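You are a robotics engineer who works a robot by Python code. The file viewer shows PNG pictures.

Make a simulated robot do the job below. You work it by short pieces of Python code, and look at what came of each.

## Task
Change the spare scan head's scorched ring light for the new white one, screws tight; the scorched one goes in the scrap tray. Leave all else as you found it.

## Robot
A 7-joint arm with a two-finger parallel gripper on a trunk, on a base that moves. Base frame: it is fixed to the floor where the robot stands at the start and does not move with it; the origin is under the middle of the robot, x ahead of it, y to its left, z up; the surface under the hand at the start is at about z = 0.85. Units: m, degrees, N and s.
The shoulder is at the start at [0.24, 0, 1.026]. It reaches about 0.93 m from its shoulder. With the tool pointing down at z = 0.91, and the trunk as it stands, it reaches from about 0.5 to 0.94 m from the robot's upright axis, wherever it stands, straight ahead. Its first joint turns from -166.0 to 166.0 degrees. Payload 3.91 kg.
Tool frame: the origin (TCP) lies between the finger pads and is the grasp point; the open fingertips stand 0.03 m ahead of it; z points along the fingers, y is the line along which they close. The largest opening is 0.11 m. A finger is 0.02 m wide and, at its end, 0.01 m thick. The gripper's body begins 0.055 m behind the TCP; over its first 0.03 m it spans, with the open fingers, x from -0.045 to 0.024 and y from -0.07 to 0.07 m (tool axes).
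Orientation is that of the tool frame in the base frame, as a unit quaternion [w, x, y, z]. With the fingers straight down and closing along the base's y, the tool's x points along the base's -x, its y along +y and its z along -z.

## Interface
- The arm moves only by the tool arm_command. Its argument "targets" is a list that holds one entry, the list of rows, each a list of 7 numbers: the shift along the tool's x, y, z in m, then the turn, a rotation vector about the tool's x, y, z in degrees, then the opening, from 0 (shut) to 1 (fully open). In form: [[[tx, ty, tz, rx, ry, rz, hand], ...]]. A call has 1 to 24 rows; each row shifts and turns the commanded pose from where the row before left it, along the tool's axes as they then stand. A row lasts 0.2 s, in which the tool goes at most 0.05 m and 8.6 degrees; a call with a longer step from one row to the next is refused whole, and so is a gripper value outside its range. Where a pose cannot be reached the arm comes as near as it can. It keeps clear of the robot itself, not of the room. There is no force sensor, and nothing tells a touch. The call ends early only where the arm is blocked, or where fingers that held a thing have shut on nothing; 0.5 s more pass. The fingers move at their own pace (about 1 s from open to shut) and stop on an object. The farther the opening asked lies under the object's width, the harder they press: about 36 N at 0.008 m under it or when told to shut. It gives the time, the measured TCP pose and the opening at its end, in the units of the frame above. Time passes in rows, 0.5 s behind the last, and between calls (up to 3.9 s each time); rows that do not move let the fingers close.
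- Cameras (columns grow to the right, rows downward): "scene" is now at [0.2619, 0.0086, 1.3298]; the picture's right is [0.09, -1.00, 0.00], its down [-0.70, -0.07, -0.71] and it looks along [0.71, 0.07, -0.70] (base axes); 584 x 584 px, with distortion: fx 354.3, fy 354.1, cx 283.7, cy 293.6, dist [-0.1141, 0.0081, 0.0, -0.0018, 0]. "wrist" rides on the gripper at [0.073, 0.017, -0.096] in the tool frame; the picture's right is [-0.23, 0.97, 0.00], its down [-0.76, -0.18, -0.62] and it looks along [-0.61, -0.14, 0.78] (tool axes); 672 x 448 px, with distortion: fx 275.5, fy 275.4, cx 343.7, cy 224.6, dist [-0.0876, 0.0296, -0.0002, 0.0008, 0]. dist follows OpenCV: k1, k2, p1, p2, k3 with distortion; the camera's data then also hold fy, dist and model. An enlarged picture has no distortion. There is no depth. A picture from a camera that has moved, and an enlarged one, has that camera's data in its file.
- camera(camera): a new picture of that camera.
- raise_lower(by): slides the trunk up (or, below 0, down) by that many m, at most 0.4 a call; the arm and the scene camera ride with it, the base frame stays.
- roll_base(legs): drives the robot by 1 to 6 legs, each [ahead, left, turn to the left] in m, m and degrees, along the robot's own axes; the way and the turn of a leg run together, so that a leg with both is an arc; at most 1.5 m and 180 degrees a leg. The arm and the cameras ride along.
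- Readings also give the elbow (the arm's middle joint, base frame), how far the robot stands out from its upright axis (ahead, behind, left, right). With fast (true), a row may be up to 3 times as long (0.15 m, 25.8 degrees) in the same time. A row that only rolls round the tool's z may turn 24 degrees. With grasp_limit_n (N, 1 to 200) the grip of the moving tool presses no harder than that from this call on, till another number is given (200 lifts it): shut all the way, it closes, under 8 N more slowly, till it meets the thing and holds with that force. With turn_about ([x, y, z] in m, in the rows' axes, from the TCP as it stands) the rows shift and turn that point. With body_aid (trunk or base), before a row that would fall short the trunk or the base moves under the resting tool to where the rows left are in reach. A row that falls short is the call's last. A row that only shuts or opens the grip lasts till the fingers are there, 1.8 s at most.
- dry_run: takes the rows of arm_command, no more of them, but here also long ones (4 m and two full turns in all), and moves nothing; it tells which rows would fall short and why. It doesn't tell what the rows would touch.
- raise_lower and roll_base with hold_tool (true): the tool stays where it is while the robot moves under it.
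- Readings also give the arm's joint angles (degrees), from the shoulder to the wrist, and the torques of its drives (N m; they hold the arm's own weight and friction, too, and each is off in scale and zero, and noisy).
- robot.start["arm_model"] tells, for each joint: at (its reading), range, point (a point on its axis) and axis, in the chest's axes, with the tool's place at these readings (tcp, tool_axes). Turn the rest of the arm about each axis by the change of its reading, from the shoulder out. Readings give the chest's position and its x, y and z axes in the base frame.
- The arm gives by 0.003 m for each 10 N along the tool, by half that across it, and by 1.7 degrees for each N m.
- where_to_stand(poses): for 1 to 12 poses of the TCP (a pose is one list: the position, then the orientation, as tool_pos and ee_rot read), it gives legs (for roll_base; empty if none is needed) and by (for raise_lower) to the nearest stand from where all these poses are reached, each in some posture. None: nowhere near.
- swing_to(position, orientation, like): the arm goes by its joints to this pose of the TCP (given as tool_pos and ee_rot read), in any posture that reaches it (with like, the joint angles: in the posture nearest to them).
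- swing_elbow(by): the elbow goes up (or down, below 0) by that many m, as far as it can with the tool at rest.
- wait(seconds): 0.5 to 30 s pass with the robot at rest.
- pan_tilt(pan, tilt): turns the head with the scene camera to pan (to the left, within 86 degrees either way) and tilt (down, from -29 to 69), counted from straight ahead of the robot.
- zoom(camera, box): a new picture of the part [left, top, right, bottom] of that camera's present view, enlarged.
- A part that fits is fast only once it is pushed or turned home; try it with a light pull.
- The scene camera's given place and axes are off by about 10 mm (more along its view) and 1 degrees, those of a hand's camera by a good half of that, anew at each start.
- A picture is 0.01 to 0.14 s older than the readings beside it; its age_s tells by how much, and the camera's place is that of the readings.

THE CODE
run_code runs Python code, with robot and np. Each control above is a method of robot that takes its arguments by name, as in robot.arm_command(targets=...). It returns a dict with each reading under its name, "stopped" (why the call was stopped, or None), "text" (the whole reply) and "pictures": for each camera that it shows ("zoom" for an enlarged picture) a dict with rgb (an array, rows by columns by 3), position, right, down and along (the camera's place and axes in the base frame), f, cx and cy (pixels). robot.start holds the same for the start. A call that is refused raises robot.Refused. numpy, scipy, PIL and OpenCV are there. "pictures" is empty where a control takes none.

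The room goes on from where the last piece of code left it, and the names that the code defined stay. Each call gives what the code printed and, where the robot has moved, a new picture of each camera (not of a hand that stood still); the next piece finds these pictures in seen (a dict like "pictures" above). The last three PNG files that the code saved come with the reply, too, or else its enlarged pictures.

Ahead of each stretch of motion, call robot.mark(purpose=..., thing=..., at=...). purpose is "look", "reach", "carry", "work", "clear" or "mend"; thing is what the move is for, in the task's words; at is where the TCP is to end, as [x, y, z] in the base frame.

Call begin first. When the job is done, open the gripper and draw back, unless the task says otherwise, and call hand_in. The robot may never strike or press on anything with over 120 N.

Request:
begin()

```text
The code runs in /workdir/runs/start0.
clock: 0.0
tool_pos: [0.5457, -0.1029, 1.0843]
ee_rot: [0.0, 0.0, 1.0, 0.0]
width: 0.11
joint angles: [-46.6, 106.9, 54.0, 120.8, 55.2, 109.5, 94.1]
joint torques: [0.08, 12.56, -5.92, -3.23, 0.04, 0.0, -0.05]
elbow: [0.4898, 0.2304, 1.1524]
trunk travel left (down, up): [-0.541, 0.141]
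robot x, y, heading: [0.0009, -0.0018, -0.0]
stands out: [0.594, 0.34, 0.34, 0.34]
chest position: [0.1398, 0.0, 1.0253]
chest axes: [[1.0, 0.0, 0.0], [0.0, 1.0, 0.0], [0.0, 0.0, 1.0]]
head pan, tilt: [5.4, 44.7]
at 0 s; pictures: scene, wrist
```

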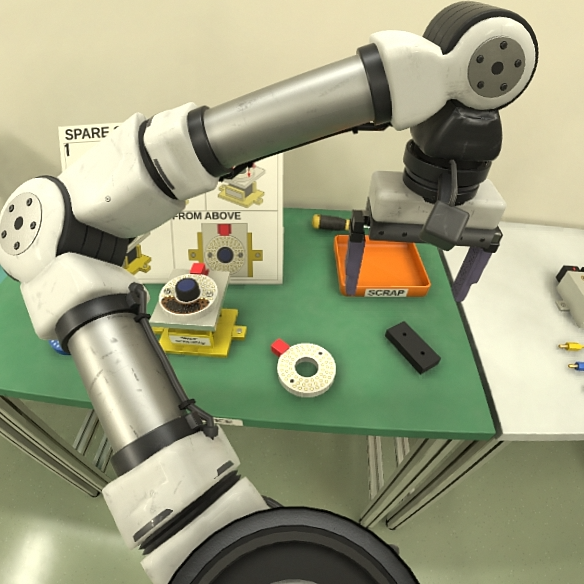

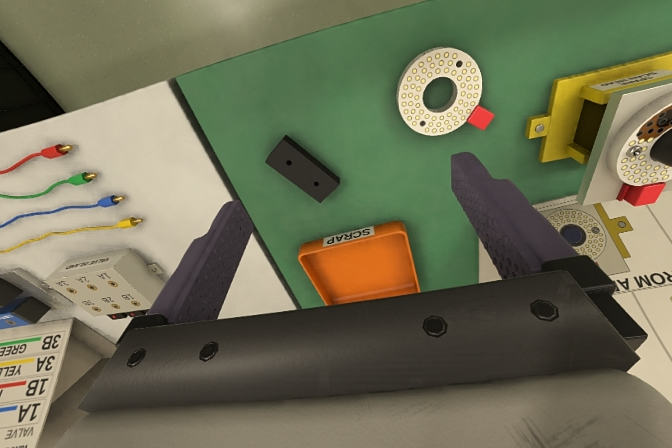

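```python
from PIL import Image
import cv2
print(robot.start.keys())
print(robot.start['arm_model'])
def z(cam, box, name):
    r = robot.zoom(camera=cam, box=box)
    p = r['pictures']['zoom']
    Image.fromarray(p['rgb']).save(name+'.png')
    return p
p=z('scene',[130,240,270,380],'a')
print({k:v for k,v in p.items() if k!='rgb'}, p['rgb'].shape)
p2=z('scene',[50,110,300,300],'b')
p3=z('scene',[255,190,455,410],'c')
```

```text
dict_keys(['stopped', 'text', 'clock', 'tool_pos', 'ee_rot', 'width', 'joint angles', 'joint torques', 'elbow', 'trunk travel left (down, up)', 'robot x, y, heading', 'stands out', 'chest position', 'chest axes', 'head pan, tilt', 'pictures', 'arm_model'])
{'at': [-46.64, 106.9, 53.95, 120.8, 55.19, 109.55, 94.13], 'range': [[-164.0, 164.0], [-66.0, 124.0], [-147.0, 147.0], [2.0, 147.0], [-164.0, 164.0], [-115.0, 115.0], [-172.0, 172.0]], 'point': [[0.1, 0.0, 0.1], [0.1, 0.0, 0.0], [0.1709, 0.0751, 0.0314], [0.3531, 0.2265, 0.1245], [0.3893, 0.127, 0.182], [0.4059, -0.103, 0.264], [0.4059, -0.1031, 0.194]], 'axis': [[0.0, 0.0, -1.0], [0.7271, -0.6865, 0.0], [0.6569, 0.6957, 0.2906], [0.5892, -0.2332, -0.7736], [0.0677, -0.9398, 0.3348], [0.9974, 0.0719, 0.0], [0.0001, -0.0002, -1.0]], 'slides': [False, False, False, False, False, False, False], 'tcp': [0.4059, -0.1031, 0.059], 'tool_axes': [[-1.0, 0.0001, -0.0001], [0.0001, 1.0, -0.0002], [0.0001, -0.0002, -1.0]]}
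{'position': array([0.2619, 0.0086, 1.3298]), 'right': array([ 0.0935, -0.9956,  0.    ]), 'down': array([-0.7009, -0.0658, -0.7102]), 'along': array([ 0.7071,  0.0664, -0.704 ]), 'f': 1434.2, 'cx': 639.3, 'cy': 223.1, 'age_s': 0.102} (584, 584, 3)
at 0 s; pictures: a.png, b.png, c.png
```

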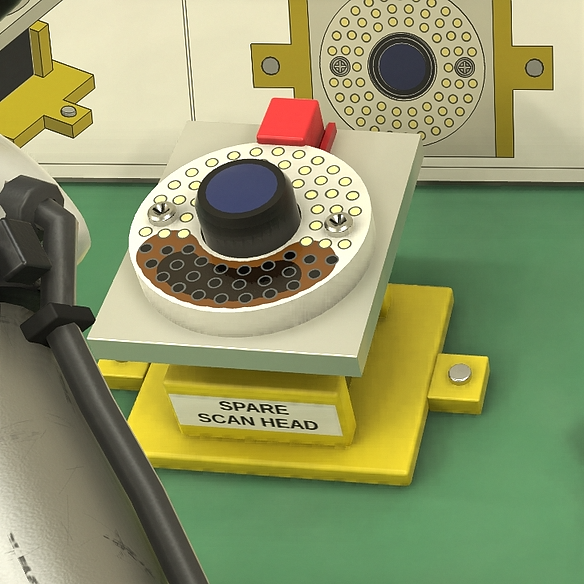

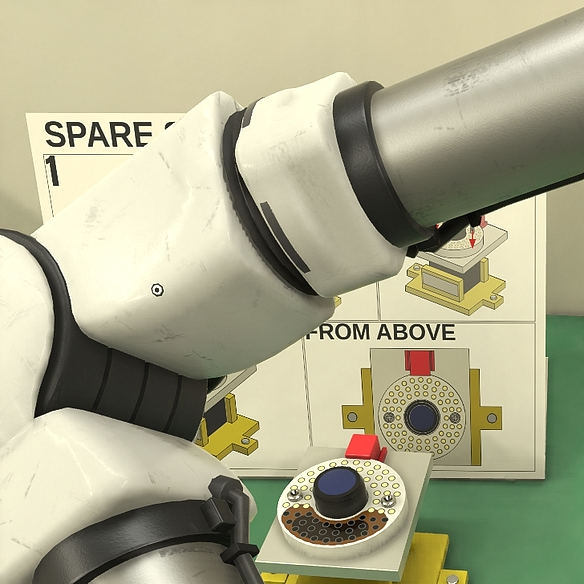

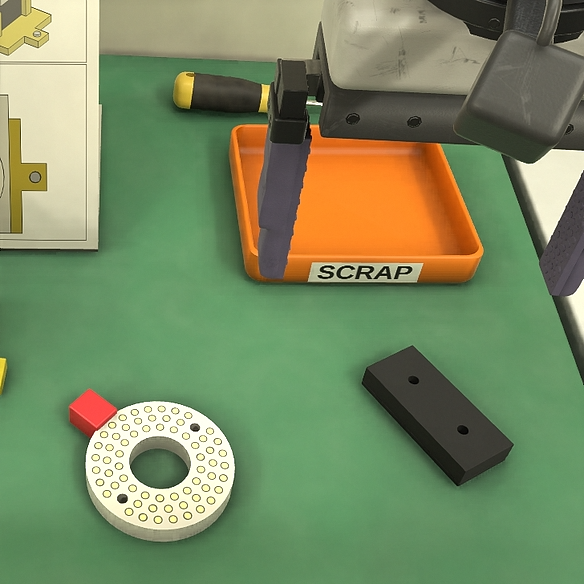

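```python
p=z('wrist',[520,50,672,230],'a')
print({k:v for k,v in p.items() if k!='rgb'}, p['rgb'].shape)
p2=z('wrist',[380,30,510,150],'b')
p3=z('scene',[0,270,130,400],'c')
print({k:v for k,v in robot.start['pictures']['wrist'].items() if k!='rgb'})
print({k:v for k,v in robot.start['pictures']['scene'].items() if k!='rgb'})
```

```text
{'position': array([ 0.4727, -0.0864,  1.1819]), 'right': array([2.259e-01, 9.741e-01, 9.000e-04]), 'down': array([ 0.7619, -0.1773,  0.6229]), 'along': array([ 0.607 , -0.1401, -0.7823]), 'f': 642.2, 'cx': -186.1, 'cy': 434.2, 'age_s': 0.113} (448, 672, 3)
{'position': array([ 0.4727, -0.0864,  1.1819]), 'right': array([2.259e-01, 9.741e-01, 9.000e-04]), 'down': array([ 0.7619, -0.1773,  0.6229]), 'along': array([ 0.607 , -0.1401, -0.7823]), 'f': 275.5, 'cx': 343.7, 'cy': 224.6, 'fy': 275.4, 'dist': array([-0.0876,  0.0296, -0.0002,  0.0008,  0.    ]), 'model': 'radial', 'age_s': 0.113}
{'position': array([0.2619, 0.0086, 1.3298]), 'right': array([ 0.0935, -0.9956,  0.    ]), 'down': array([-0.7009, -0.0658, -0.7102]), 'along': array([ 0.7071,  0.0664, -0.704 ]), 'f': 354.3, 'cx': 283.7, 'cy': 293.6, 'fy': 354.1, 'dist': array([-0.1141,  0.0081,  0.    , -0.0018,  0.    ]), 'model': 'radial', 'age_s': 0.102}
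at 0 s; pictures: a.png, b.png, c.png
```

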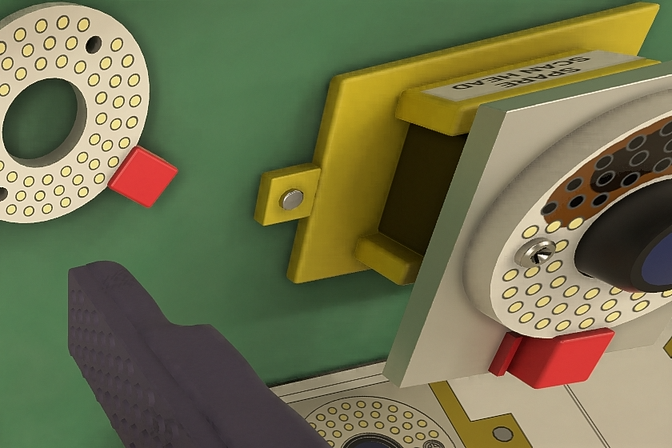

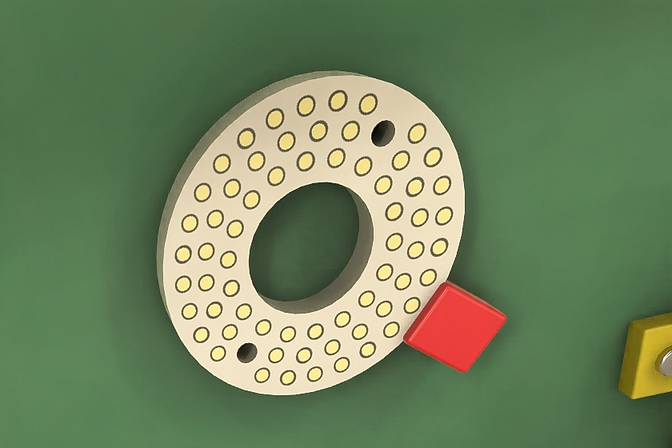

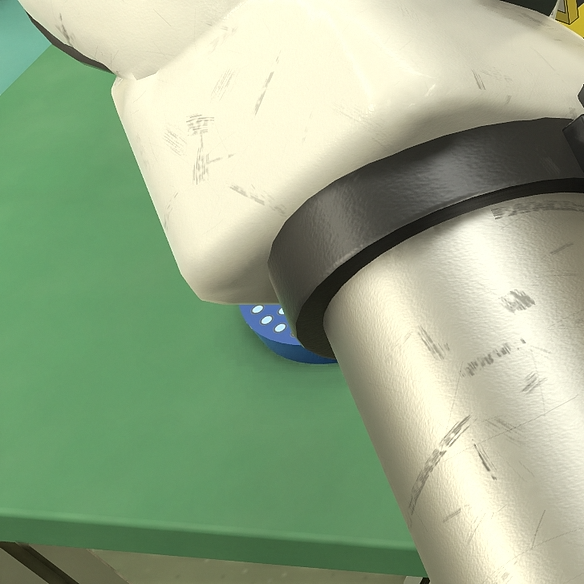

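```python
from scipy.spatial.transform import Rotation as Rot
from scipy.optimize import least_squares
np.set_printoptions(precision=4, suppress=True, linewidth=160)
def camR(p):
    M=np.array([p['right'],p['down'],p['along']],float).T
    U,S,Vt=np.linalg.svd(M); return U@Vt
def Kof(p): return np.array([[p['f'],0,p['cx']],[0,p.get('fy',p['f']),p['cy']],[0,0,1.]])
def rayc(p,uv):
    d=p.get('dist',None)
    if d is None: d=np.zeros(5)
    x=cv2.undistortPointsIter(np.array([[uv]],float),Kof(p),np.array(d,float),None,None,(cv2.TERM_CRITERIA_COUNT|cv2.TERM_CRITERIA_EPS,50,1e-9))[0,0]
    v=np.array([x[0],x[1],1.]); return v/np.linalg.norm(v)
def ray(p,uv): return np.array(p['position'],float), camR(p)@rayc(p,uv)
def onz(p,uv,zz):
    o,d=ray(p,uv); return o+d*(zz-o[2])/d[2]
def tri(*obs):
    A=np.zeros((3,3));b=np.zeros(3);rs=[]
    for p,uv in obs:
        o,d=ray(p,uv);M=np.eye(3)-np.outer(d,d);A+=M;b+=M@o;rs.append((o,M))
    X=np.linalg.solve(A,b)
    return X,[float(np.linalg.norm(M@(X-o))) for o,M in rs]
def proj(p,X):
    X=np.atleast_2d(np.array(X,float)); Xc=(X-np.array(p['position']))@camR(p)
    d=p.get('dist',None)
    if d is None: d=np.zeros(5)
    return cv2.projectPoints(Xc,np.zeros(3),np.zeros(3),Kof(p),np.array(d,float))[0][:,0]
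S0=robot.start['pictures']['scene'];W0=robot.start['pictures']['wrist']
try:
    print(rayc(S0,(10,10)))
except Exception as e:
    print(e)
    def rayc(p,uv):
        d=p.get('dist',None)
        x=np.array([(uv[0]-p['cx'])/p['f'],(uv[1]-p['cy'])/p.get('fy',p['f'])]);x0=x.copy()
        if d is not None:
            k1,k2,p1,p2,k3=d
            for i in range(50):
                r2=x@x;rad=1+k1*r2+k2*r2*r2+k3*r2**3
                dx=np.array([2*p1*x[0]*x[1]+p2*(r2+2*x[0]**2),p1*(r2+2*x[1]**2)+2*p2*x[0]*x[1]])
                x=(x0-dx)/rad
        v=np.array([x[0],x[1],1.]); return v/np.linalg.norm(v)
def zq(cam,box): return robot.zoom(camera=cam, box=[int(round(b)) for b in box])['pictures']['zoom']
Sa=zq('scene',[130,240,270,380]);Sc=zq('scene',[255,190,455,410]);Wa=p;Wb=p2
print('screwR',tri((Sa,(338,220)),(Wa,(540,255))))
print('bolt',tri((Sa,(459,372)),(Wa,(292,199))))
print('hole1',tri((Sc,(195,427)),(Wb,(247,353))))
print('hole2',tri((Sc,(122,498)),(Wb,(383,133))))
print('plate corner',tri((Sa,(358,358)),(Wa,(506,110))))
print('plate corner far',tri((Sa,(423,132)),(Wa,(400,387))))
print('blk',tri((Sc,(413,380)),(W0,(316,183))),tri((Sc,(462,430)),(W0,(289,162))))
print('sd handle',onz(Sc,(175,90),0.862),onz(Sc,(270,98),0.862))
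print('tray',[onz(Sc,u,0.87) for u in [(232,127),(440,143),(484,256),(245,253)]])
print('card',onz(Sc,(98,250),0.85))
Image.fromarray(zq('scene',[300,195,380,255])['rgb']).save('a.png')
Image.fromarray(zq('scene',[200,150,290,220])['rgb']).save('b.png')
```

```text
[-0.5567 -0.5796  0.595 ]
screwR (array([0.6285, 0.1553, 0.9546]), [0.0010389668219633113, 0.0010389668219633404])
bolt (array([0.6283, 0.1167, 0.8692]), [0.002076537975115159, 0.002076537975115276])
hole1 (array([ 0.5935, -0.0201,  0.8703]), [0.0022440296919309286, 0.0022440296919308137])
hole2 (array([0.5394, 0.0209, 0.8703]), [0.0023508459471646855, 0.0023508459471646413])
plate corner (array([0.5778, 0.138 , 0.9371]), [0.0011798402236707379, 0.001179840223670716])
plate corner far (array([0.6971, 0.1388, 0.939 ]), [0.0015594906040985964, 0.0015594906040984678])
blk (array([ 0.6324, -0.1556,  0.885 ]), [0.0025983951830734317, 0.002598395183073398]) (array([ 0.5976, -0.179 ,  0.8843]), [0.00210954347261561, 0.0021095434726157315])
sd handle [0.9809 0.007  0.862 ] [ 0.9759 -0.0805  0.862 ]
tray [array([ 0.9156, -0.0443,  0.87  ]), array([ 0.9089, -0.2203,  0.87  ]), array([ 0.7696, -0.2287,  0.87  ]), array([ 0.7563, -0.0525,  0.87  ])]
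card [0.7706 0.0587 0.85  ]
at 0 s; pictures: a.png, b.png
```

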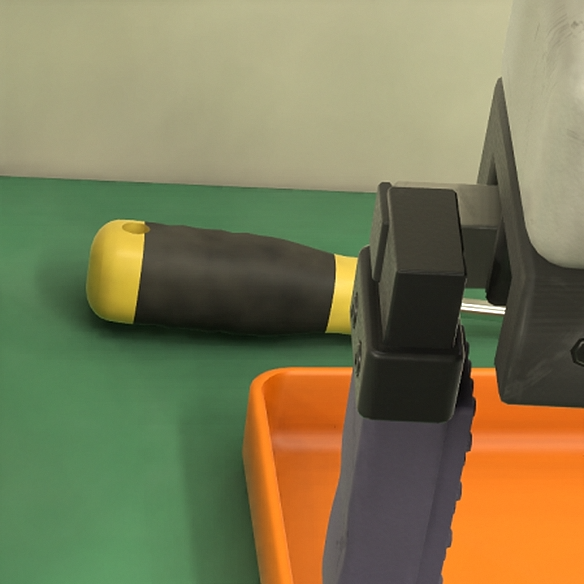

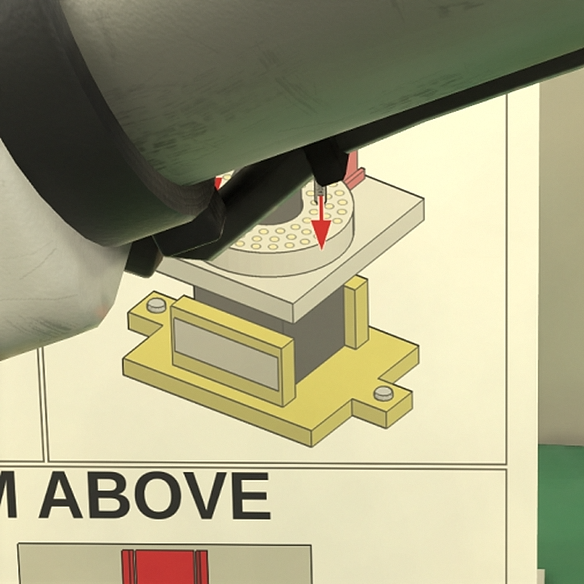

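```python
AM=robot.start['arm_model']
Q0=np.array(AM['at']);PT=np.array(AM['point']);AX=np.array(AM['axis']);AX/=np.linalg.norm(AX,axis=1)[:,None]
RNG=np.array(AM['range']);TCP0=np.array(AM['tcp']);TA0=Rot.from_matrix(np.array(AM['tool_axes']).T).as_matrix()
def rotm(a,t):
    c,s=np.cos(t),np.sin(t);K=np.array([[0,-a[2],a[1]],[a[2],0,-a[0]],[-a[1],a[0],0]]);return np.eye(3)+s*K+(1-c)*K@K
def fk(q,chest=np.array([0.1398,0,1.0253]),head=0):
    R=rotm([0,0,1],np.radians(head));t=np.array(chest,float);pts=[];axs=[]
    for i in range(7):
        pts.append(R@PT[i]+t);axs.append(R@AX[i])
        Ri=rotm(AX[i],np.radians(q[i]-Q0[i]));t=t+R@(PT[i]-Ri@PT[i]);R=R@Ri
    return R@TCP0+t,R@TA0,np.array(pts),np.array(axs)
def ik(P,R,q0,chest,head=0,it=100):
    q=np.array(q0,float)
    for k in range(it):
        p,r,pts,axs=fk(q,chest,head)
        e=np.r_[P-p,0.3*Rot.from_matrix(R@r.T).as_rotvec()]
        if np.linalg.norm(e)<1e-5:break
        J=np.r_[np.cross(axs,p-pts).T,0.3*axs.T]
        free=np.ones(7,bool)
        for _ in range(3):
            Jf=J*free
            dq=np.degrees(Jf.T@np.linalg.solve(Jf@Jf.T+1e-4*np.eye(6),e))
            bad=((q<=RNG[:,0]+1e-6)&(dq<0))|((q>=RNG[:,1]-1e-6)&(dq>0))
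            if not bad.any():break
            free&=~bad
        dq*=min(1,20/np.abs(dq).max())
        q=np.clip(q+dq,RNG[:,0],RNG[:,1])
    return q,np.linalg.norm(e)
print(fk(np.zeros(7)))
def q2R(q): return Rot.from_quat([q[1],q[2],q[3],q[0]]).as_matrix()
def R2q(R):
    x=Rot.from_matrix(R).as_quat();return [float(x[3]),float(x[0]),float(x[1]),float(x[2])]
RD=np.diag([-1.,1,-1])
rs=np.random.RandomState(0)
def sols(P,R,chest,head=0,n=40):
    out=[]
    for i in range(n):
        q,e=ik(np.array(P),R,rs.uniform(RNG[:,0],RNG[:,1]),np.array(chest),head)
        if e<1e-4: out.append((q,fk(q,np.array(chest),head)[2][3]))
    out.sort(key=lambda s:s[1][1]);return out
for ch in (1.0253,1.166):
    print(ch)
    for q,e in sols([0.5457,-0.1029,1.0843],RD,[0.1398,0,ch]): print(q.round(0),e.round(3))
```

```text
(array([ 0.2396, -0.0001,  0.1003]), array([[-1.    , -0.0002, -0.0001],
       [-0.0002,  1.    , -0.0002],
       [ 0.0001, -0.0002, -1.    ]]), array([[ 0.2398,  0.    ,  1.1253],
       [ 0.2398,  0.    ,  1.0253],
       [ 0.2398,  0.    ,  0.9174],
       [ 0.2751, -0.    ,  0.6653],
       [ 0.2398, -0.0001,  0.5501],
       [ 0.2398, -0.0001,  0.3053],
       [ 0.2397, -0.0001,  0.2353]]), array([[ 0.    ,  0.    , -1.    ],
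       [ 0.0001, -1.    ,  0.    ],
       [-0.0001, -0.    , -1.    ],
       [ 0.0001, -1.    ,  0.    ],
       [-0.    , -0.0001, -1.    ],
       [ 0.0002, -1.    ,  0.0001],
       [-0.0001, -0.0002, -1.    ]]))
1.0253
code4:27: RuntimeWarning: divide by zero encountered in scalar divide
  dq*=min(1,20/np.abs(dq).max())
[  80.  102.  -51.  121.  123. -115.   53.] [ 0.329 -0.338  1.12 ]
[  80.  103.  -52.  121.  123. -114.   52.] [ 0.325 -0.337  1.125]
[  83.  106.  -54.  121.  125. -110.   49.] [ 0.307 -0.334  1.146]
[  94.  121.  -59.  121.  -48.   96. -142.] [ 0.25  -0.301  1.226]
[ 95. 123. -60. 121. 133. -94.  36.] [ 0.243 -0.293  1.237]
[  96.  124.  -60.  121.  -46.   94. -144.] [ 0.24  -0.29   1.241]
[ -43.  102.   51.  121. -123. -115.  -90.] [0.515 0.215 1.12 ]
[ -43.  102.   51.  121. -123. -115.  -90.] [0.515 0.215 1.12 ]
[-43. 102.  51. 121.  57. 115.  90.] [0.515 0.215 1.12 ]
[-43. 102.  52. 121.  57. 114.  91.] [0.512 0.217 1.124]
[ -59.  124.   60.  121. -134.  -94.  -73.] [0.416 0.231 1.241]
[-59. 124.  60. 121.  46.  94. 107.] [0.416 0.231 1.241]
[ -59.  124.   60.  121. -134.  -94.  -73.] [0.416 0.231 1.24 ]
[ -58.  123.   60.  121. -133.  -95.  -73.] [0.419 0.232 1.237]
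[-50. 112.  56. 121.  53. 105.  98.] [0.471 0.233 1.178]
1.166
[  81.   83.  -64.  134.  104. -113.   55.] [ 0.328 -0.35   1.139]
[  81.   83.  -64.  134.  -76.  114. -125.] [ 0.329 -0.349  1.137]
[  80.   82.  -63.  134.  103. -115.   55.] [ 0.331 -0.348  1.132]
[  80.   82.  -63.  134.  103. -115.   55.] [ 0.332 -0.348  1.132]
[  80.   82.  -63.  134.  103. -115.   55.] [ 0.332 -0.348  1.131]
[  80.   82.  -63.  134.  -77.  115. -125.] [ 0.332 -0.348  1.131]
[  94.  124.  -80.  134.  -58.   74. -142.] [ 0.252 -0.297  1.372]
[  94.  124.  -80.  134.  -58.   74. -142.] [ 0.252 -0.297  1.373]
[-43.  82.  63. 134.  77. 115.  88.] [0.524 0.222 1.131]
[ -43.   82.   63.  134. -104. -114.  -92.] [0.523 0.223 1.135]
[ -44.   84.   64.  134. -104. -112.  -91.] [0.52  0.228 1.146]
[-47.  90.  67. 134.  74. 107.  90.] [0.511 0.239 1.177]
[ -56.  118.   78.  134. -119.  -79.  -79.] [0.445 0.24  1.342]
[ -47.   91.   68.  134. -107. -105.  -89.] [0.509 0.241 1.185]
at 0 s; pictures: none, as the robot has not moved
```

```python
robot.mark(purpose='look',thing='instruction card and spare scan head',at=[0.546,-0.103,1.21])
r=robot.raise_lower(by=0.13)
print(r['text'])
```

```text
clock: 2.1
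tool_pos: [0.5461, -0.1025, 1.2144]
ee_rot: [0.0, 0.0, 1.0, 0.0]
width: 0.11
joint angles: [-46.7, 106.9, 54.1, 120.9, 55.2, 109.4, 94.2]
joint torques: [0.16, 12.78, -6.18, -3.67, 0.0, 0.12, 0.01]
elbow: [0.4901, 0.2266, 1.2797]
trunk travel left (down, up): [-0.671, 0.011]
robot x, y, heading: [0.0009, -0.0018, -0.0]
stands out: [0.594, 0.34, 0.34, 0.34]
chest position: [0.141, 0.0009, 1.155]
chest axes: [[1.0, 0.0, -0.0002], [0.0, 1.0, 0.0], [0.0002, 0.0, 1.0]]
head pan, tilt: [5.4, 44.7]
at 2 s; pictures: scene, wrist
```

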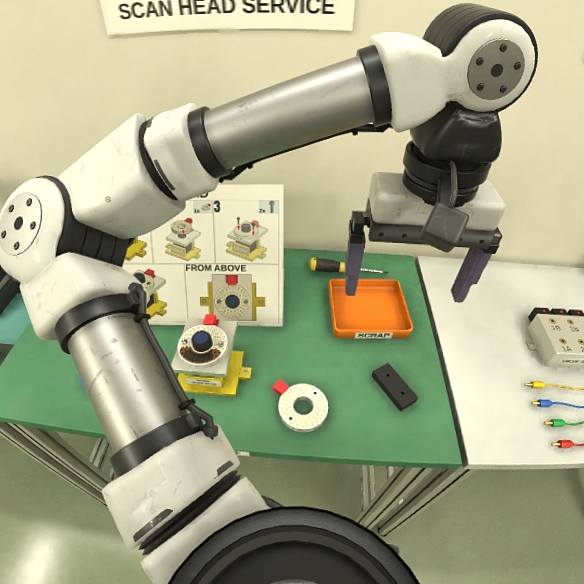

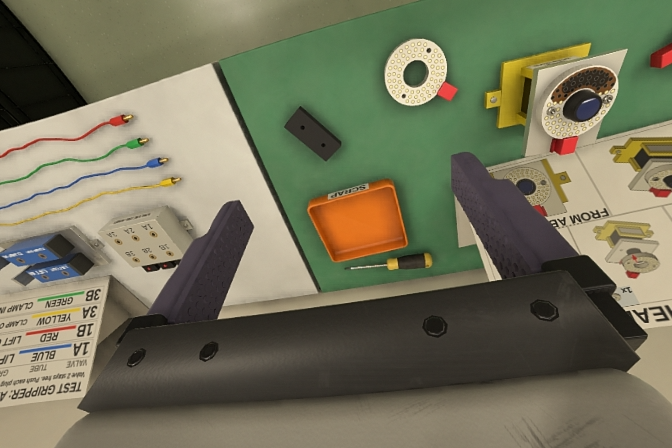

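```python
S1=seen['scene'];W1=seen['wrist'];ST1=r
def sv(p,n): Image.fromarray(p['rgb'] if isinstance(p,dict) else p).save(n+'.png')
sv(zq('scene',[150,175,290,275]),'a')
sv(zq('scene',[120,240,220,330]),'b')
S1d=zq('scene',[300,220,396,316]);sv(S1d,'c')
```

```text
at 2 s; pictures: a.png, b.png, c.png
```

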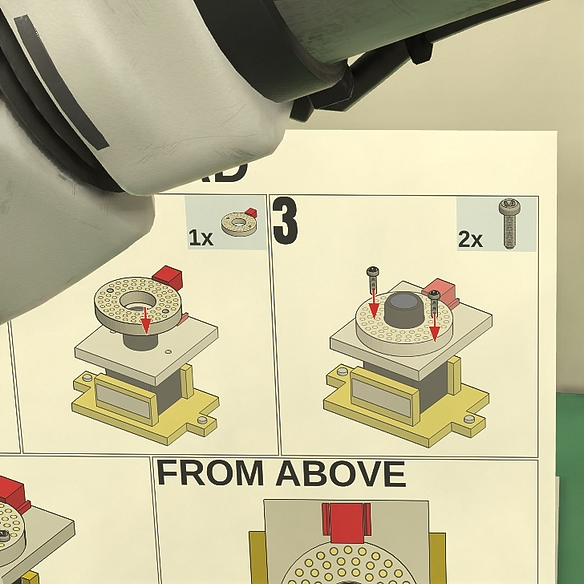

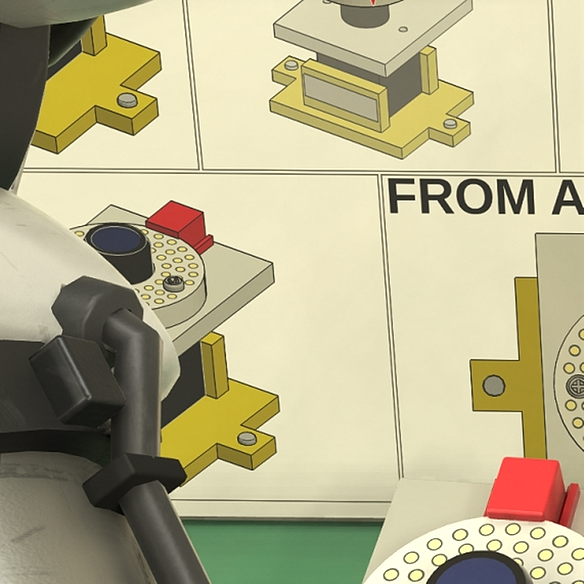

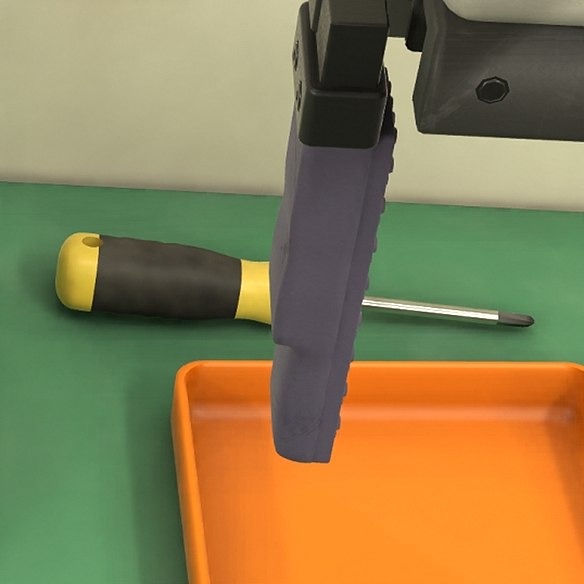

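```python
sv(zq('wrist',[520,120,672,320])['rgb'][::-1,::-1],'a')
W1d=zq('wrist',[333,228,445,302]);sv(W1d,'b')
W1h=zq('wrist',[480,35,660,165]);sv(W1h,'c')
```

```text
at 2 s; pictures: a.png, b.png, c.png
```

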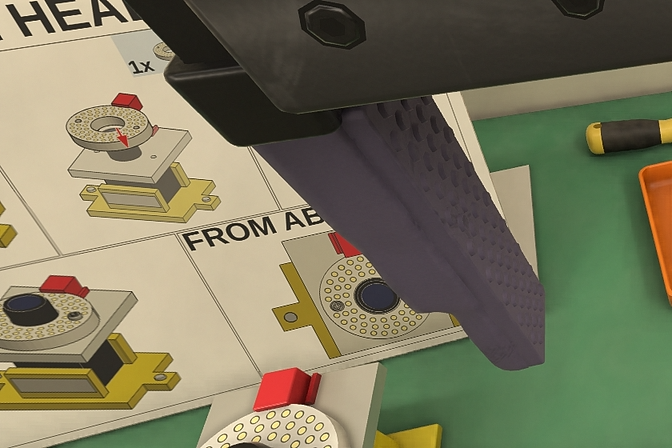

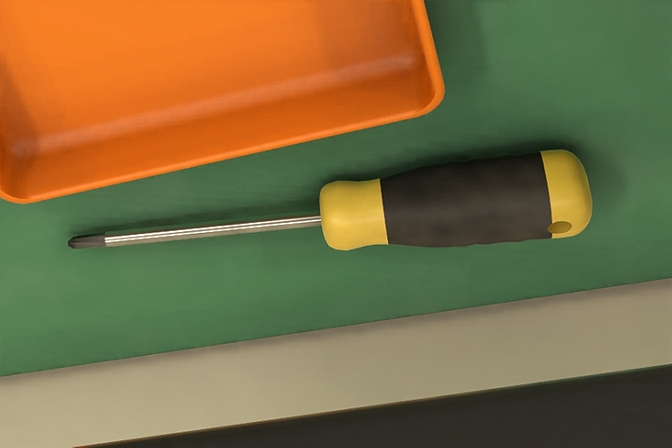

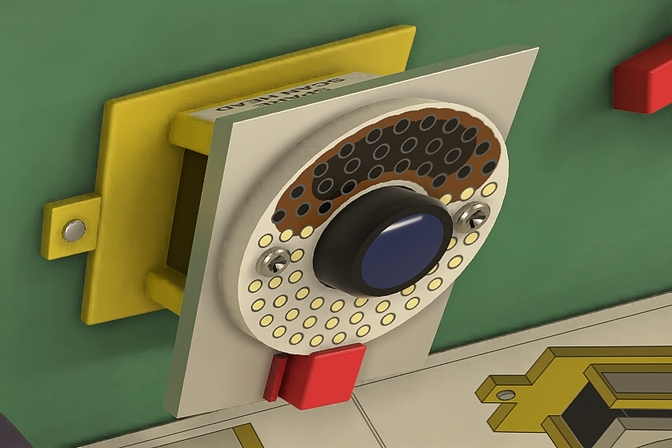

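```python
import time
t=time.time()
S1h=zq('scene',[160,305,257,402]);sv(S1h,'a')
print(time.time()-t)
S1r=zq('scene',[255,355,352,452]);sv(S1r,'b')
S1b=zq('scene',[345,335,442,432]);sv(S1b,'c')
for p in (S1h,W1h): print({k:v for k,v in p.items() if k!='rgb'})
print({k:v for k,v in ST1.items() if k not in('text',)})
```

```text
1.7106232643127441
{'position': array([0.2621, 0.0086, 1.4595]), 'right': array([ 0.0935, -0.9956,  0.    ]), 'down': array([-0.701 , -0.0658, -0.7101]), 'along': array([ 0.707 ,  0.0664, -0.7041]), 'f': 2071.9, 'cx': 740.0, 'cy': -66.3, 'age_s': 0.12}
{'position': array([ 0.4729, -0.0855,  1.3098]), 'right': array([ 0.2266,  0.974 , -0.0003]), 'down': array([ 0.762 , -0.1771,  0.6228]), 'along': array([ 0.6066, -0.1414, -0.7824]), 'f': 874.2, 'cx': -420.3, 'cy': 641.4, 'age_s': 0.097}
{'stopped': None, 'clock': 2.1, 'tool_pos': [0.5461, -0.1025, 1.2144], 'ee_rot': [0.0, 0.0, 1.0, 0.0], 'width': 0.11, 'joint angles': [-46.7, 106.9, 54.1, 120.9, 55.2, 109.4, 94.2], 'joint torques': [0.16, 12.78, -6.18, -3.67, 0.0, 0.12, 0.01], 'elbow': [0.4901, 0.2266, 1.2797], 'trunk travel left (down, up)': [-0.671, 0.011], 'robot x, y, heading': [0.0009, -0.0018, -0.0], 'stands out': [0.594, 0.34, 0.34, 0.34], 'chest position': [0.141, 0.0009, 1.155], 'chest axes': [[1.0, 0.0, -0.0002], [0.0, 1.0, 0.0], [0.0002, 0.0, 1.0]], 'head pan, tilt': [5.4, 44.7], 'pictures': {}}
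at 2 s; pictures: a.png, b.png, c.png
```

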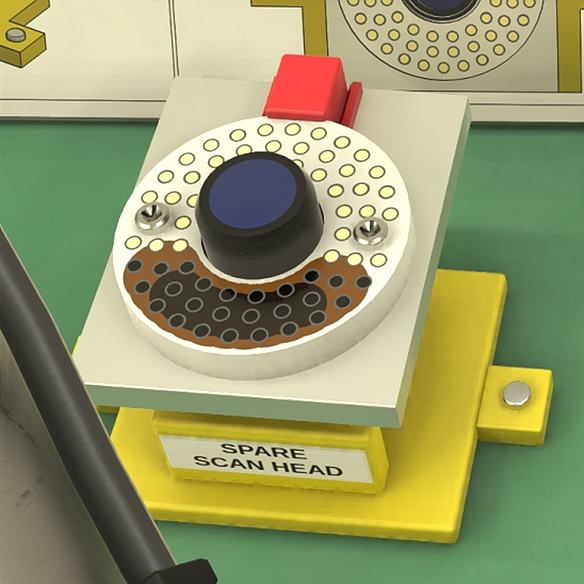

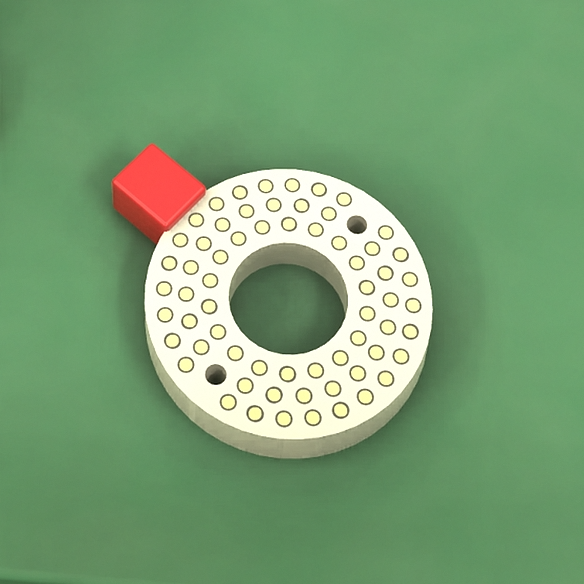

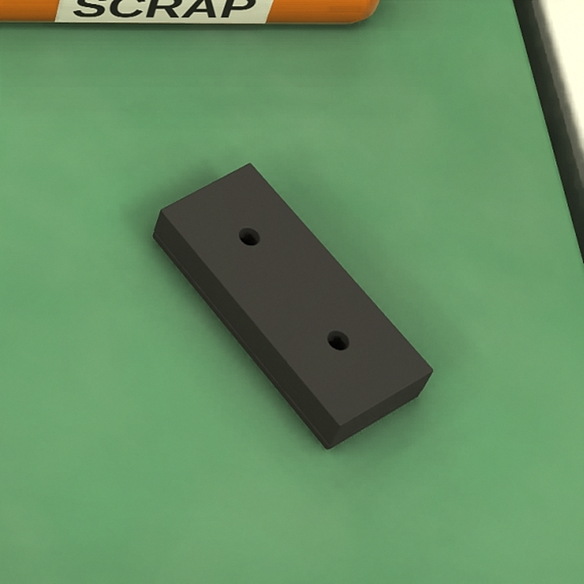

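```python
W1r=zq('wrist',[365,33,477,108]);sv(W1r,'a')
W1b=zq('wrist',[257,96,369,171]);sv(W1b,'b')
W1h2=zq('wrist',[525,62,637,137]);sv(W1h2,'c')
for p in (W1r,W1b,W1h2): print(p['f'])
```

```text
1484.0
1575.3
1494.0
at 2 s; pictures: a.png, b.png, c.png
```

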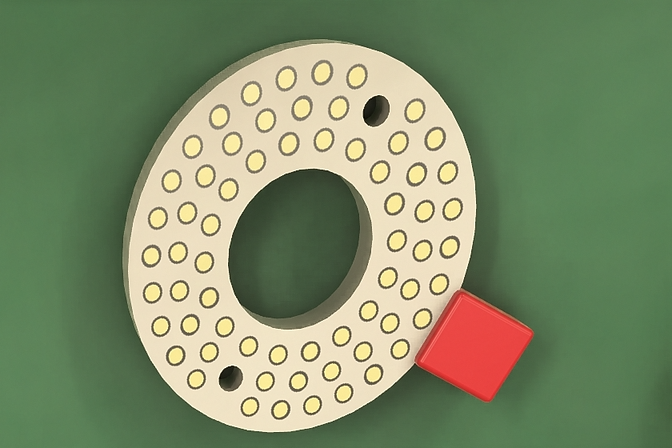

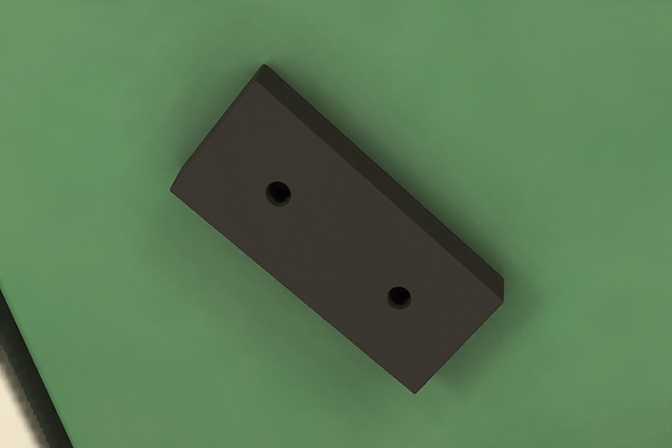

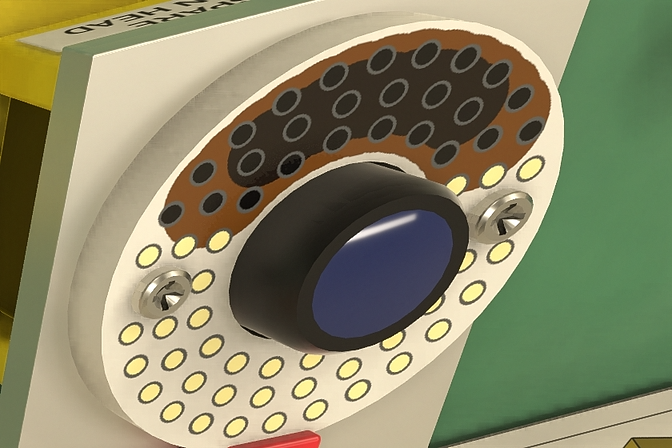

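```python
def dots(p,amin=25,amax=6000):
    im=cv2.GaussianBlur(p['rgb'],(0,0),0.7).astype(float)
    R,G,B=im[...,0],im[...,1],im[...,2]
    out=[]
    for frac in (0.62,0.7,0.78,0.86):
        th=np.percentile(R,99)*frac
        n,lab,st,cen=cv2.connectedComponentsWithStats((R>th).astype(np.uint8),connectivity=4)
        for i in range(1,n):
            a=st[i,4]
            if a<amin or a>amax: continue
            x,y,w,h=st[i,:4]
            if x==0 or y==0 or x+w==R.shape[1] or y+h==R.shape[0]: continue
            m=lab[y:y+h,x:x+w]==i
            yy,xx=np.nonzero(m);C=np.cov(np.c_[xx,yy].T)+np.eye(2)/12
            ae=4*np.pi*np.sqrt(max(np.linalg.det(C),1e-9))
            ev=np.linalg.eigvalsh(C)
            if abs(a/ae-1)>0.035 or ev[1]/ev[0]>9: continue
            rr=R[y:y+h,x:x+w][m].mean();gg=G[y:y+h,x:x+w][m].mean();bb=B[y:y+h,x:x+w][m].mean()
            if bb/rr>0.85 or gg/rr<0.8 or gg/rr>1.1: continue
            if all(np.linalg.norm(cen[i]-o)>4 for o in out): out.append(cen[i])
    return np.array(out).reshape(-1,2)
D=dots(S1r);print(len(D))
X=np.array([onz(S1r,u,0.868)[:2] for u in D])
h1=onz(S1r,(357,225),0.868)[:2];h2=onz(S1r,(216,374),0.868)[:2];c=(h1+h2)/2
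print(c,np.linalg.norm(h1-h2))
ang0=np.arctan2(*(h1-h2)[::-1])+np.pi/2
print(np.degrees(ang0))
rr=np.linalg.norm(X-c,axis=1);aa=(np.degrees(np.arctan2(*(X-c).T[::-1])-ang0))%360
for lo,hi in ((0,.028),(.028,.0345),(.0345,.05)):
    m=(rr>lo)&(rr<hi);print(m.sum(),rr[m].mean(),rr[m].std(),np.sort(aa[m]).round(1))
for n in ('Sa','Sc','Wa','Wb','S1h','W1r','W1h2','W1h'): print(n,len(dots(globals()[n])))
```

```text
64
[0.572  0.0017] 0.06772485922063931
52.70416407340558
18 0.024997786076651943 0.0002604362304848161 [  9.3  29.3  49.4  69.5  89.4 109.3 129.4 149.5 169.8 190.1 210.3 230.7 251.1 270.9 290.6 310.4 329.9 349.7]
20 0.03197268770481125 0.00028828908782285533 [  7.6  24.   40.4  56.7  73.2 105.9 122.3 138.5 155.  171.6 188.1 204.8 221.5 237.9 254.4 287.  303.1 319.1 335.2 351.5]
26 0.03896174922971578 0.00029750551991231236 [ 12.3  25.2  38.1  51.   64.   76.7 102.5 115.3 128.1 141.  153.9 166.8 179.8 192.8 205.8 218.9 231.9 245.  257.8 283.4 296.  308.8 321.3 334.1 346.8 359.6]
Sa 22
Sc 0
Wa 59
Wb 64
S1h 49
W1r 64
W1h2 31
W1h 30
at 2 s; pictures: none, as the robot has not moved
```

```python
PAT=[(0,10+20*k) for k in range(18)]+[(1,(k+.5)*360/22) for k in range(22) if k not in(5,16)]+[(2,k*360/28) for k in range(28) if k not in (7,21)]
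PATi=np.array([a for a,b in PAT]);PATa=np.radians([b for a,b in PAT])
RAD=np.array([.025,.032,.039])
def ringpts(pose,rad=None):
    rad=RAD if rad is None else rad
    a=PATa+np.radians(pose[3]);return np.c_[pose[0]+rad[PATi]*np.cos(a),pose[1]+rad[PATi]*np.sin(a),np.full(len(a),pose[2])]
def match(p,pose,search=0.012,asearch=4,D=None):
    D=dots(p) if D is None else D
    if len(D)<5: return []
    X=np.array([onz(p,u,pose[2])[:2] for u in D])
    keep=np.linalg.norm(X-pose[:2],axis=1)<0.041+search*1.5;D=D[keep];X=X[keep]
    if len(D)<5: return []
    from scipy.spatial import cKDTree
    best=(-1,)
    g=np.arange(-search,search+1e-6,0.0007);G=np.array(np.meshgrid(g,g)).reshape(2,-1).T
    for da in np.arange(-asearch,asearch+.1,1.):
        M=ringpts([pose[0],pose[1],pose[2],pose[3]+da])[:,:2];T=cKDTree(M)
        d,i=T.query((X[None]+G[:,None]).reshape(-1,2));d=d.reshape(len(G),-1);i=i.reshape(len(G),-1)
        s=np.exp(-(d/0.001)**2).sum(1);k=s.argmax()
        if s[k]>best[0]:best=(s[k],d[k],i[k],G[k],da)
    s,d,i,g,da=best
    return [(int(ii),u) for ii,dd,u in zip(i,d,D) if dd<0.0018]
VIEWS={}
def addview(name,cam,p): VIEWS[name]=dict(cam=cam,pos=np.array(p['position'],float),R=camR(p),ring=[],pts=[])
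def addring(name,p,rid,pose,pc=None,**k):
    m=match(pc or p,np.array(pose),**k)
    if m: VIEWS[name]['ring'].append((rid,np.array([i for i,u in m]),np.array([rayc(p,u) for i,u in m]),p['f']/0.5))
    return len(m)
def addpts(name,p,d,sig=1.5):
    for k,u in d.items(): VIEWS[name]['pts'].append((k,rayc(p,u),p['f']/sig))
addview('S0','scene',S0);addview('W0','wrist',W0);addview('S1','scene',S1);addview('W1','wrist',W1)
RP={'new':np.array([0.569,0.001,0.868,52.7]),'old':np.array([0.629,0.189,0.951,0.])}
print(addring('S0',Sa,'old',RP['old']),addring('W0',Wa,'old',RP['old']),addring('W0',Wb,'new',RP['new']),addring('S1',S1h,'old',RP['old']),addring('S1',S1r,'new',RP['new']),addring('W1',W1r,'new',RP['new']),addring('W1',W1h2,'old',RP['old']))
addpts('S0',Sa,dict(bolt=(459,372),pNR=(358,358),pFR=(423,132),pFL=(187,122),pNL=(86,339),scR=(338,219),scL=(161,209),lens=(242,186)))
addpts('S0',Sc,dict(h1=(195,427),h2=(122,498),b1=(413,380),b2=(462,430),bc1=(413,346),bc2=(514,445),bc3=(465,472),bc4=(366,367),foot=(98,248)),1.0)
addpts('W0',Wa,dict(bolt=(293,199),pNR=(506,110),pFR=(400,387),scR=(541,254)))
addpts('W0',Wb,dict(h1=(247,353),h2=(383,133)))
addpts('W0',W0,dict(b1=(316,183.5),b2=(289,162)),0.7)
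addpts('S1',S1h,dict(bolt=(516,392),pNR=(399,408),pFR=(470,97),pFL=(174,77),scR=(370,230),scL=(151,214),lens=(252,196)))
addpts('S1',S1r,dict(h1=(357,225),h2=(216,374)))
addpts('S1',S1b,dict(b1=(248.5,237),b2=(338.5,341),bc1=(250,163),bc2=(433,371),bc3=(339,426),bc4=(160,210)))
addpts('W1',W1h,dict(bolt=(74,230),pNR=(232,121),pFR=(177,417),pNL=(539,47)))
addpts('W1',W1h2,dict(scR=(169,293),scL=(507,217),lens=(383,273)))
addpts('W1',W1r,dict(h1=(231,378),h2=(376,110)))
addpts('W1',W1b,dict(b1=(399,298),b2=(278,193.5),bc1=(415,394),bc2=(170,190),bc3=(257,81),bc4=(504,301)))
addpts('S1',S1d,dict(sdtip=(535,322),sdblack=(499,318),sdhole=(92,241)))
addpts('W1',W1d,dict(sdtip=(68,243),sdblack=(105,241),sdhole=(559,227)))
CAL={'scene':np.zeros(6),'wrist':np.zeros(6)};PTS={};VN={}
SIGC={'scene':np.array([.007,.007,.012,.012,.012,.012]),'wrist':np.array([.004,.004,.007,.007,.007,.007])}
SIGV={'scene':np.array([.0005]*3+[.0005]*3),'wrist':np.array([.0008]*3+[.0012]*3)}
def vpose(v,c,n):
    return v['pos']+v['R']@(c[:3]+n[:3]), v['R']@Rot.from_rotvec(c[3:]+n[3:]).as_matrix()
def BA(verbose=True):
    global RAD,COV
    vs=list(VIEWS);rids=list(RP)
    cnt={}
    for vn in vs:
        for k,d,w in VIEWS[vn]['pts']: cnt.setdefault(k,[]).append((vn,d))
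    pk=[k for k in cnt if len(set(a for a,b in cnt[k]))>1]
    for k in pk:
        if k not in PTS:
            A=np.zeros((3,3));b=np.zeros(3)
            for vn,d in cnt[k]:
                o,R=vpose(VIEWS[vn],CAL[VIEWS[vn]['cam']],np.zeros(6));d=R@d;M=np.eye(3)-np.outer(d,d);A+=M;b+=M@o
            PTS[k]=np.linalg.solve(A,b)
    x0=np.r_[CAL['scene'],CAL['wrist'],RAD,np.concatenate([RP[k] for k in rids]),np.concatenate([PTS[k] for k in pk]),np.concatenate([VN.get(v,np.zeros(6)) for v in vs])]
    def un(x):
        c={'scene':x[:6],'wrist':x[6:12]};rad=x[12:15];i=15
        rp={k:x[i+4*j:i+4*j+4] for j,k in enumerate(rids)};i+=4*len(rids)
        pt={k:x[i+3*j:i+3*j+3] for j,k in enumerate(pk)};i+=3*len(pk)
        vn={k:x[i+6*j:i+6*j+6] for j,k in enumerate(vs)}
        return c,rad,rp,pt,vn
    def res(x,rep=False):
        c,rad,rp,pt,vn=un(x);out=[c['scene']/SIGC['scene'],c['wrist']/SIGC['wrist']]
        for k in vs:
            v=VIEWS[k];out.append(vn[k]/v.get('sig',SIGV[v['cam']]));o,R=vpose(v,c[v['cam']],vn[k]);n0=len(out)
            for rid,idx,d,w in v['ring']:
                X=(ringpts(rp[rid],rad)[idx]-o)@R;out.append(((X[:,:2]/X[:,2:]-d[:,:2]/d[:,2:])*w).ravel())
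            for kk,d,w in v['pts']:
                if kk in pt:
                    X=(pt[kk]-o)@R;out.append((X[:2]/X[2]-d[:2]/d[2])*w)
            if rep and len(out)>n0: e=np.concatenate(out[n0:]);print(k,'rms',e.std().round(2),'max',np.abs(e).max().round(1),'noise mm/deg',(vn[k][:3]*1e3).round(2),np.degrees(vn[k][3:]).round(3))
        return np.concatenate(out)
    s=least_squares(res,x0,x_scale='jac',loss='soft_l1',f_scale=2.5,max_nfev=40)
    c,RAD,rp,pt,vn=un(s.x);CAL.update(c);RP.update(rp);PTS.update(pt);VN.update(vn)
    COV=np.linalg.inv(s.jac.T@s.jac);sc,srad,srp,spt,_=un(np.sqrt(np.diag(COV)))
    if verbose:
        res(s.x,True)
        for k in c: print(k,(c[k][:3]*1e3).round(2),np.degrees(c[k][3:]).round(3),'+-',(sc[k][:3]*1e3).round(2),np.degrees(sc[k][3:]).round(3))
        print('rad',RAD*1e3,srad*1e3)
        for k in rp: print(k,rp[k],srp[k])
        for k in pt: print(k,pt[k],spt[k])
BA()
```

```text
22 21 64 33 64 64 31
S0 rms 0.3 max 1.0 noise mm/deg [ 0.01 -0.1   0.08] [ 0.001 -0.002  0.001]
W0 rms 0.24 max 0.9 noise mm/deg [ 0.42 -0.09  0.04] [ 0.001 -0.024  0.006]
S1 rms 0.27 max 1.7 noise mm/deg [ 0.02  0.08 -0.09] [-0.003  0.001 -0.001]
W1 rms 0.3 max 2.4 noise mm/deg [-0.36  0.03 -0.03] [ 0.003  0.012 -0.013]
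scene [ 5.63 -3.54 -2.31] [-0.929 -0.198  0.036] +- [3.87 3.69 6.05] [0.078 0.263 0.261]
wrist [ 1.48 -1.52  0.23] [ 0.126 -0.449 -0.218] +- [3.61 3.56 6.01] [0.083 0.232 0.286]
rad [24.8398 31.778  38.7265] [0.1287 0.1638 0.1992]
new [ 0.5631 -0.0023  0.8683 52.7016] [0.0048 0.0038 0.0056 0.3632]
old [0.6245 0.1855 0.9497 0.4566] [0.0051 0.0041 0.0054 0.3642]
bolt [0.6246 0.1138 0.8672] [0.005  0.004  0.0057]
pNR [0.5743 0.1343 0.9364] [0.005  0.0039 0.0055]
pFR [0.6919 0.135  0.9376] [0.0052 0.0042 0.0056]
pFL [0.6941 0.2365 0.9334] [0.0064 0.0048 0.0068]
pNL [0.5747 0.2349 0.9348] [0.0052 0.0042 0.0056]
scR [0.624  0.1513 0.9539] [0.0051 0.004  0.0055]
scL [0.6237 0.219  0.9534] [0.0052 0.0042 0.0055]
lens [0.6236 0.185  0.9681] [0.0051 0.0041 0.0055]
h1 [ 0.5898 -0.0227  0.8682] [0.0049 0.0038 0.0058]
h2 [0.5361 0.0181 0.8685] [0.0048 0.0038 0.0057]
b1 [ 0.6377 -0.1619  0.8704] [0.005  0.004  0.0059]
b2 [ 0.6011 -0.1863  0.8706] [0.0049 0.0039 0.0059]
bc1 [ 0.668  -0.1658  0.8695] [0.0051 0.0041 0.006 ]
bc2 [ 0.5937 -0.2156  0.8699] [0.005  0.004  0.0059]
bc3 [ 0.5719 -0.1827  0.8697] [0.0049 0.0039 0.0058]
bc4 [ 0.645  -0.1325  0.8713] [0.005  0.004  0.0059]
sdtip [ 0.9426 -0.1968  0.8658] [0.0137 0.006  0.0127]
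sdblack [ 0.9482 -0.183   0.8622] [0.0131 0.0057 0.0122]
sdhole [ 0.9543 -0.0095  0.8852] [0.0075 0.005  0.0071]
at 2 s; pictures: none, as the robot has not moved
```

```python
def cor(p,cam,vn=None):
    v=dict(pos=np.array(p['position'],float),R=camR(p));o,R=vpose(v,CAL[cam],VN[vn] if vn else np.zeros(6))
    q=dict(p);q.update(position=o,right=R[:,0],down=R[:,1],along=R[:,2]);return q
S1c=zq('scene',[240,175,430,365]);sv(S1c,'a')
W1c=zq('wrist',[400,150,660,335]);sv(W1c,'b')
S1e=zq('scene',[200,400,520,584]);sv(S1e,'c')
```

```text
at 2 s; pictures: a.png, b.png, c.png
```

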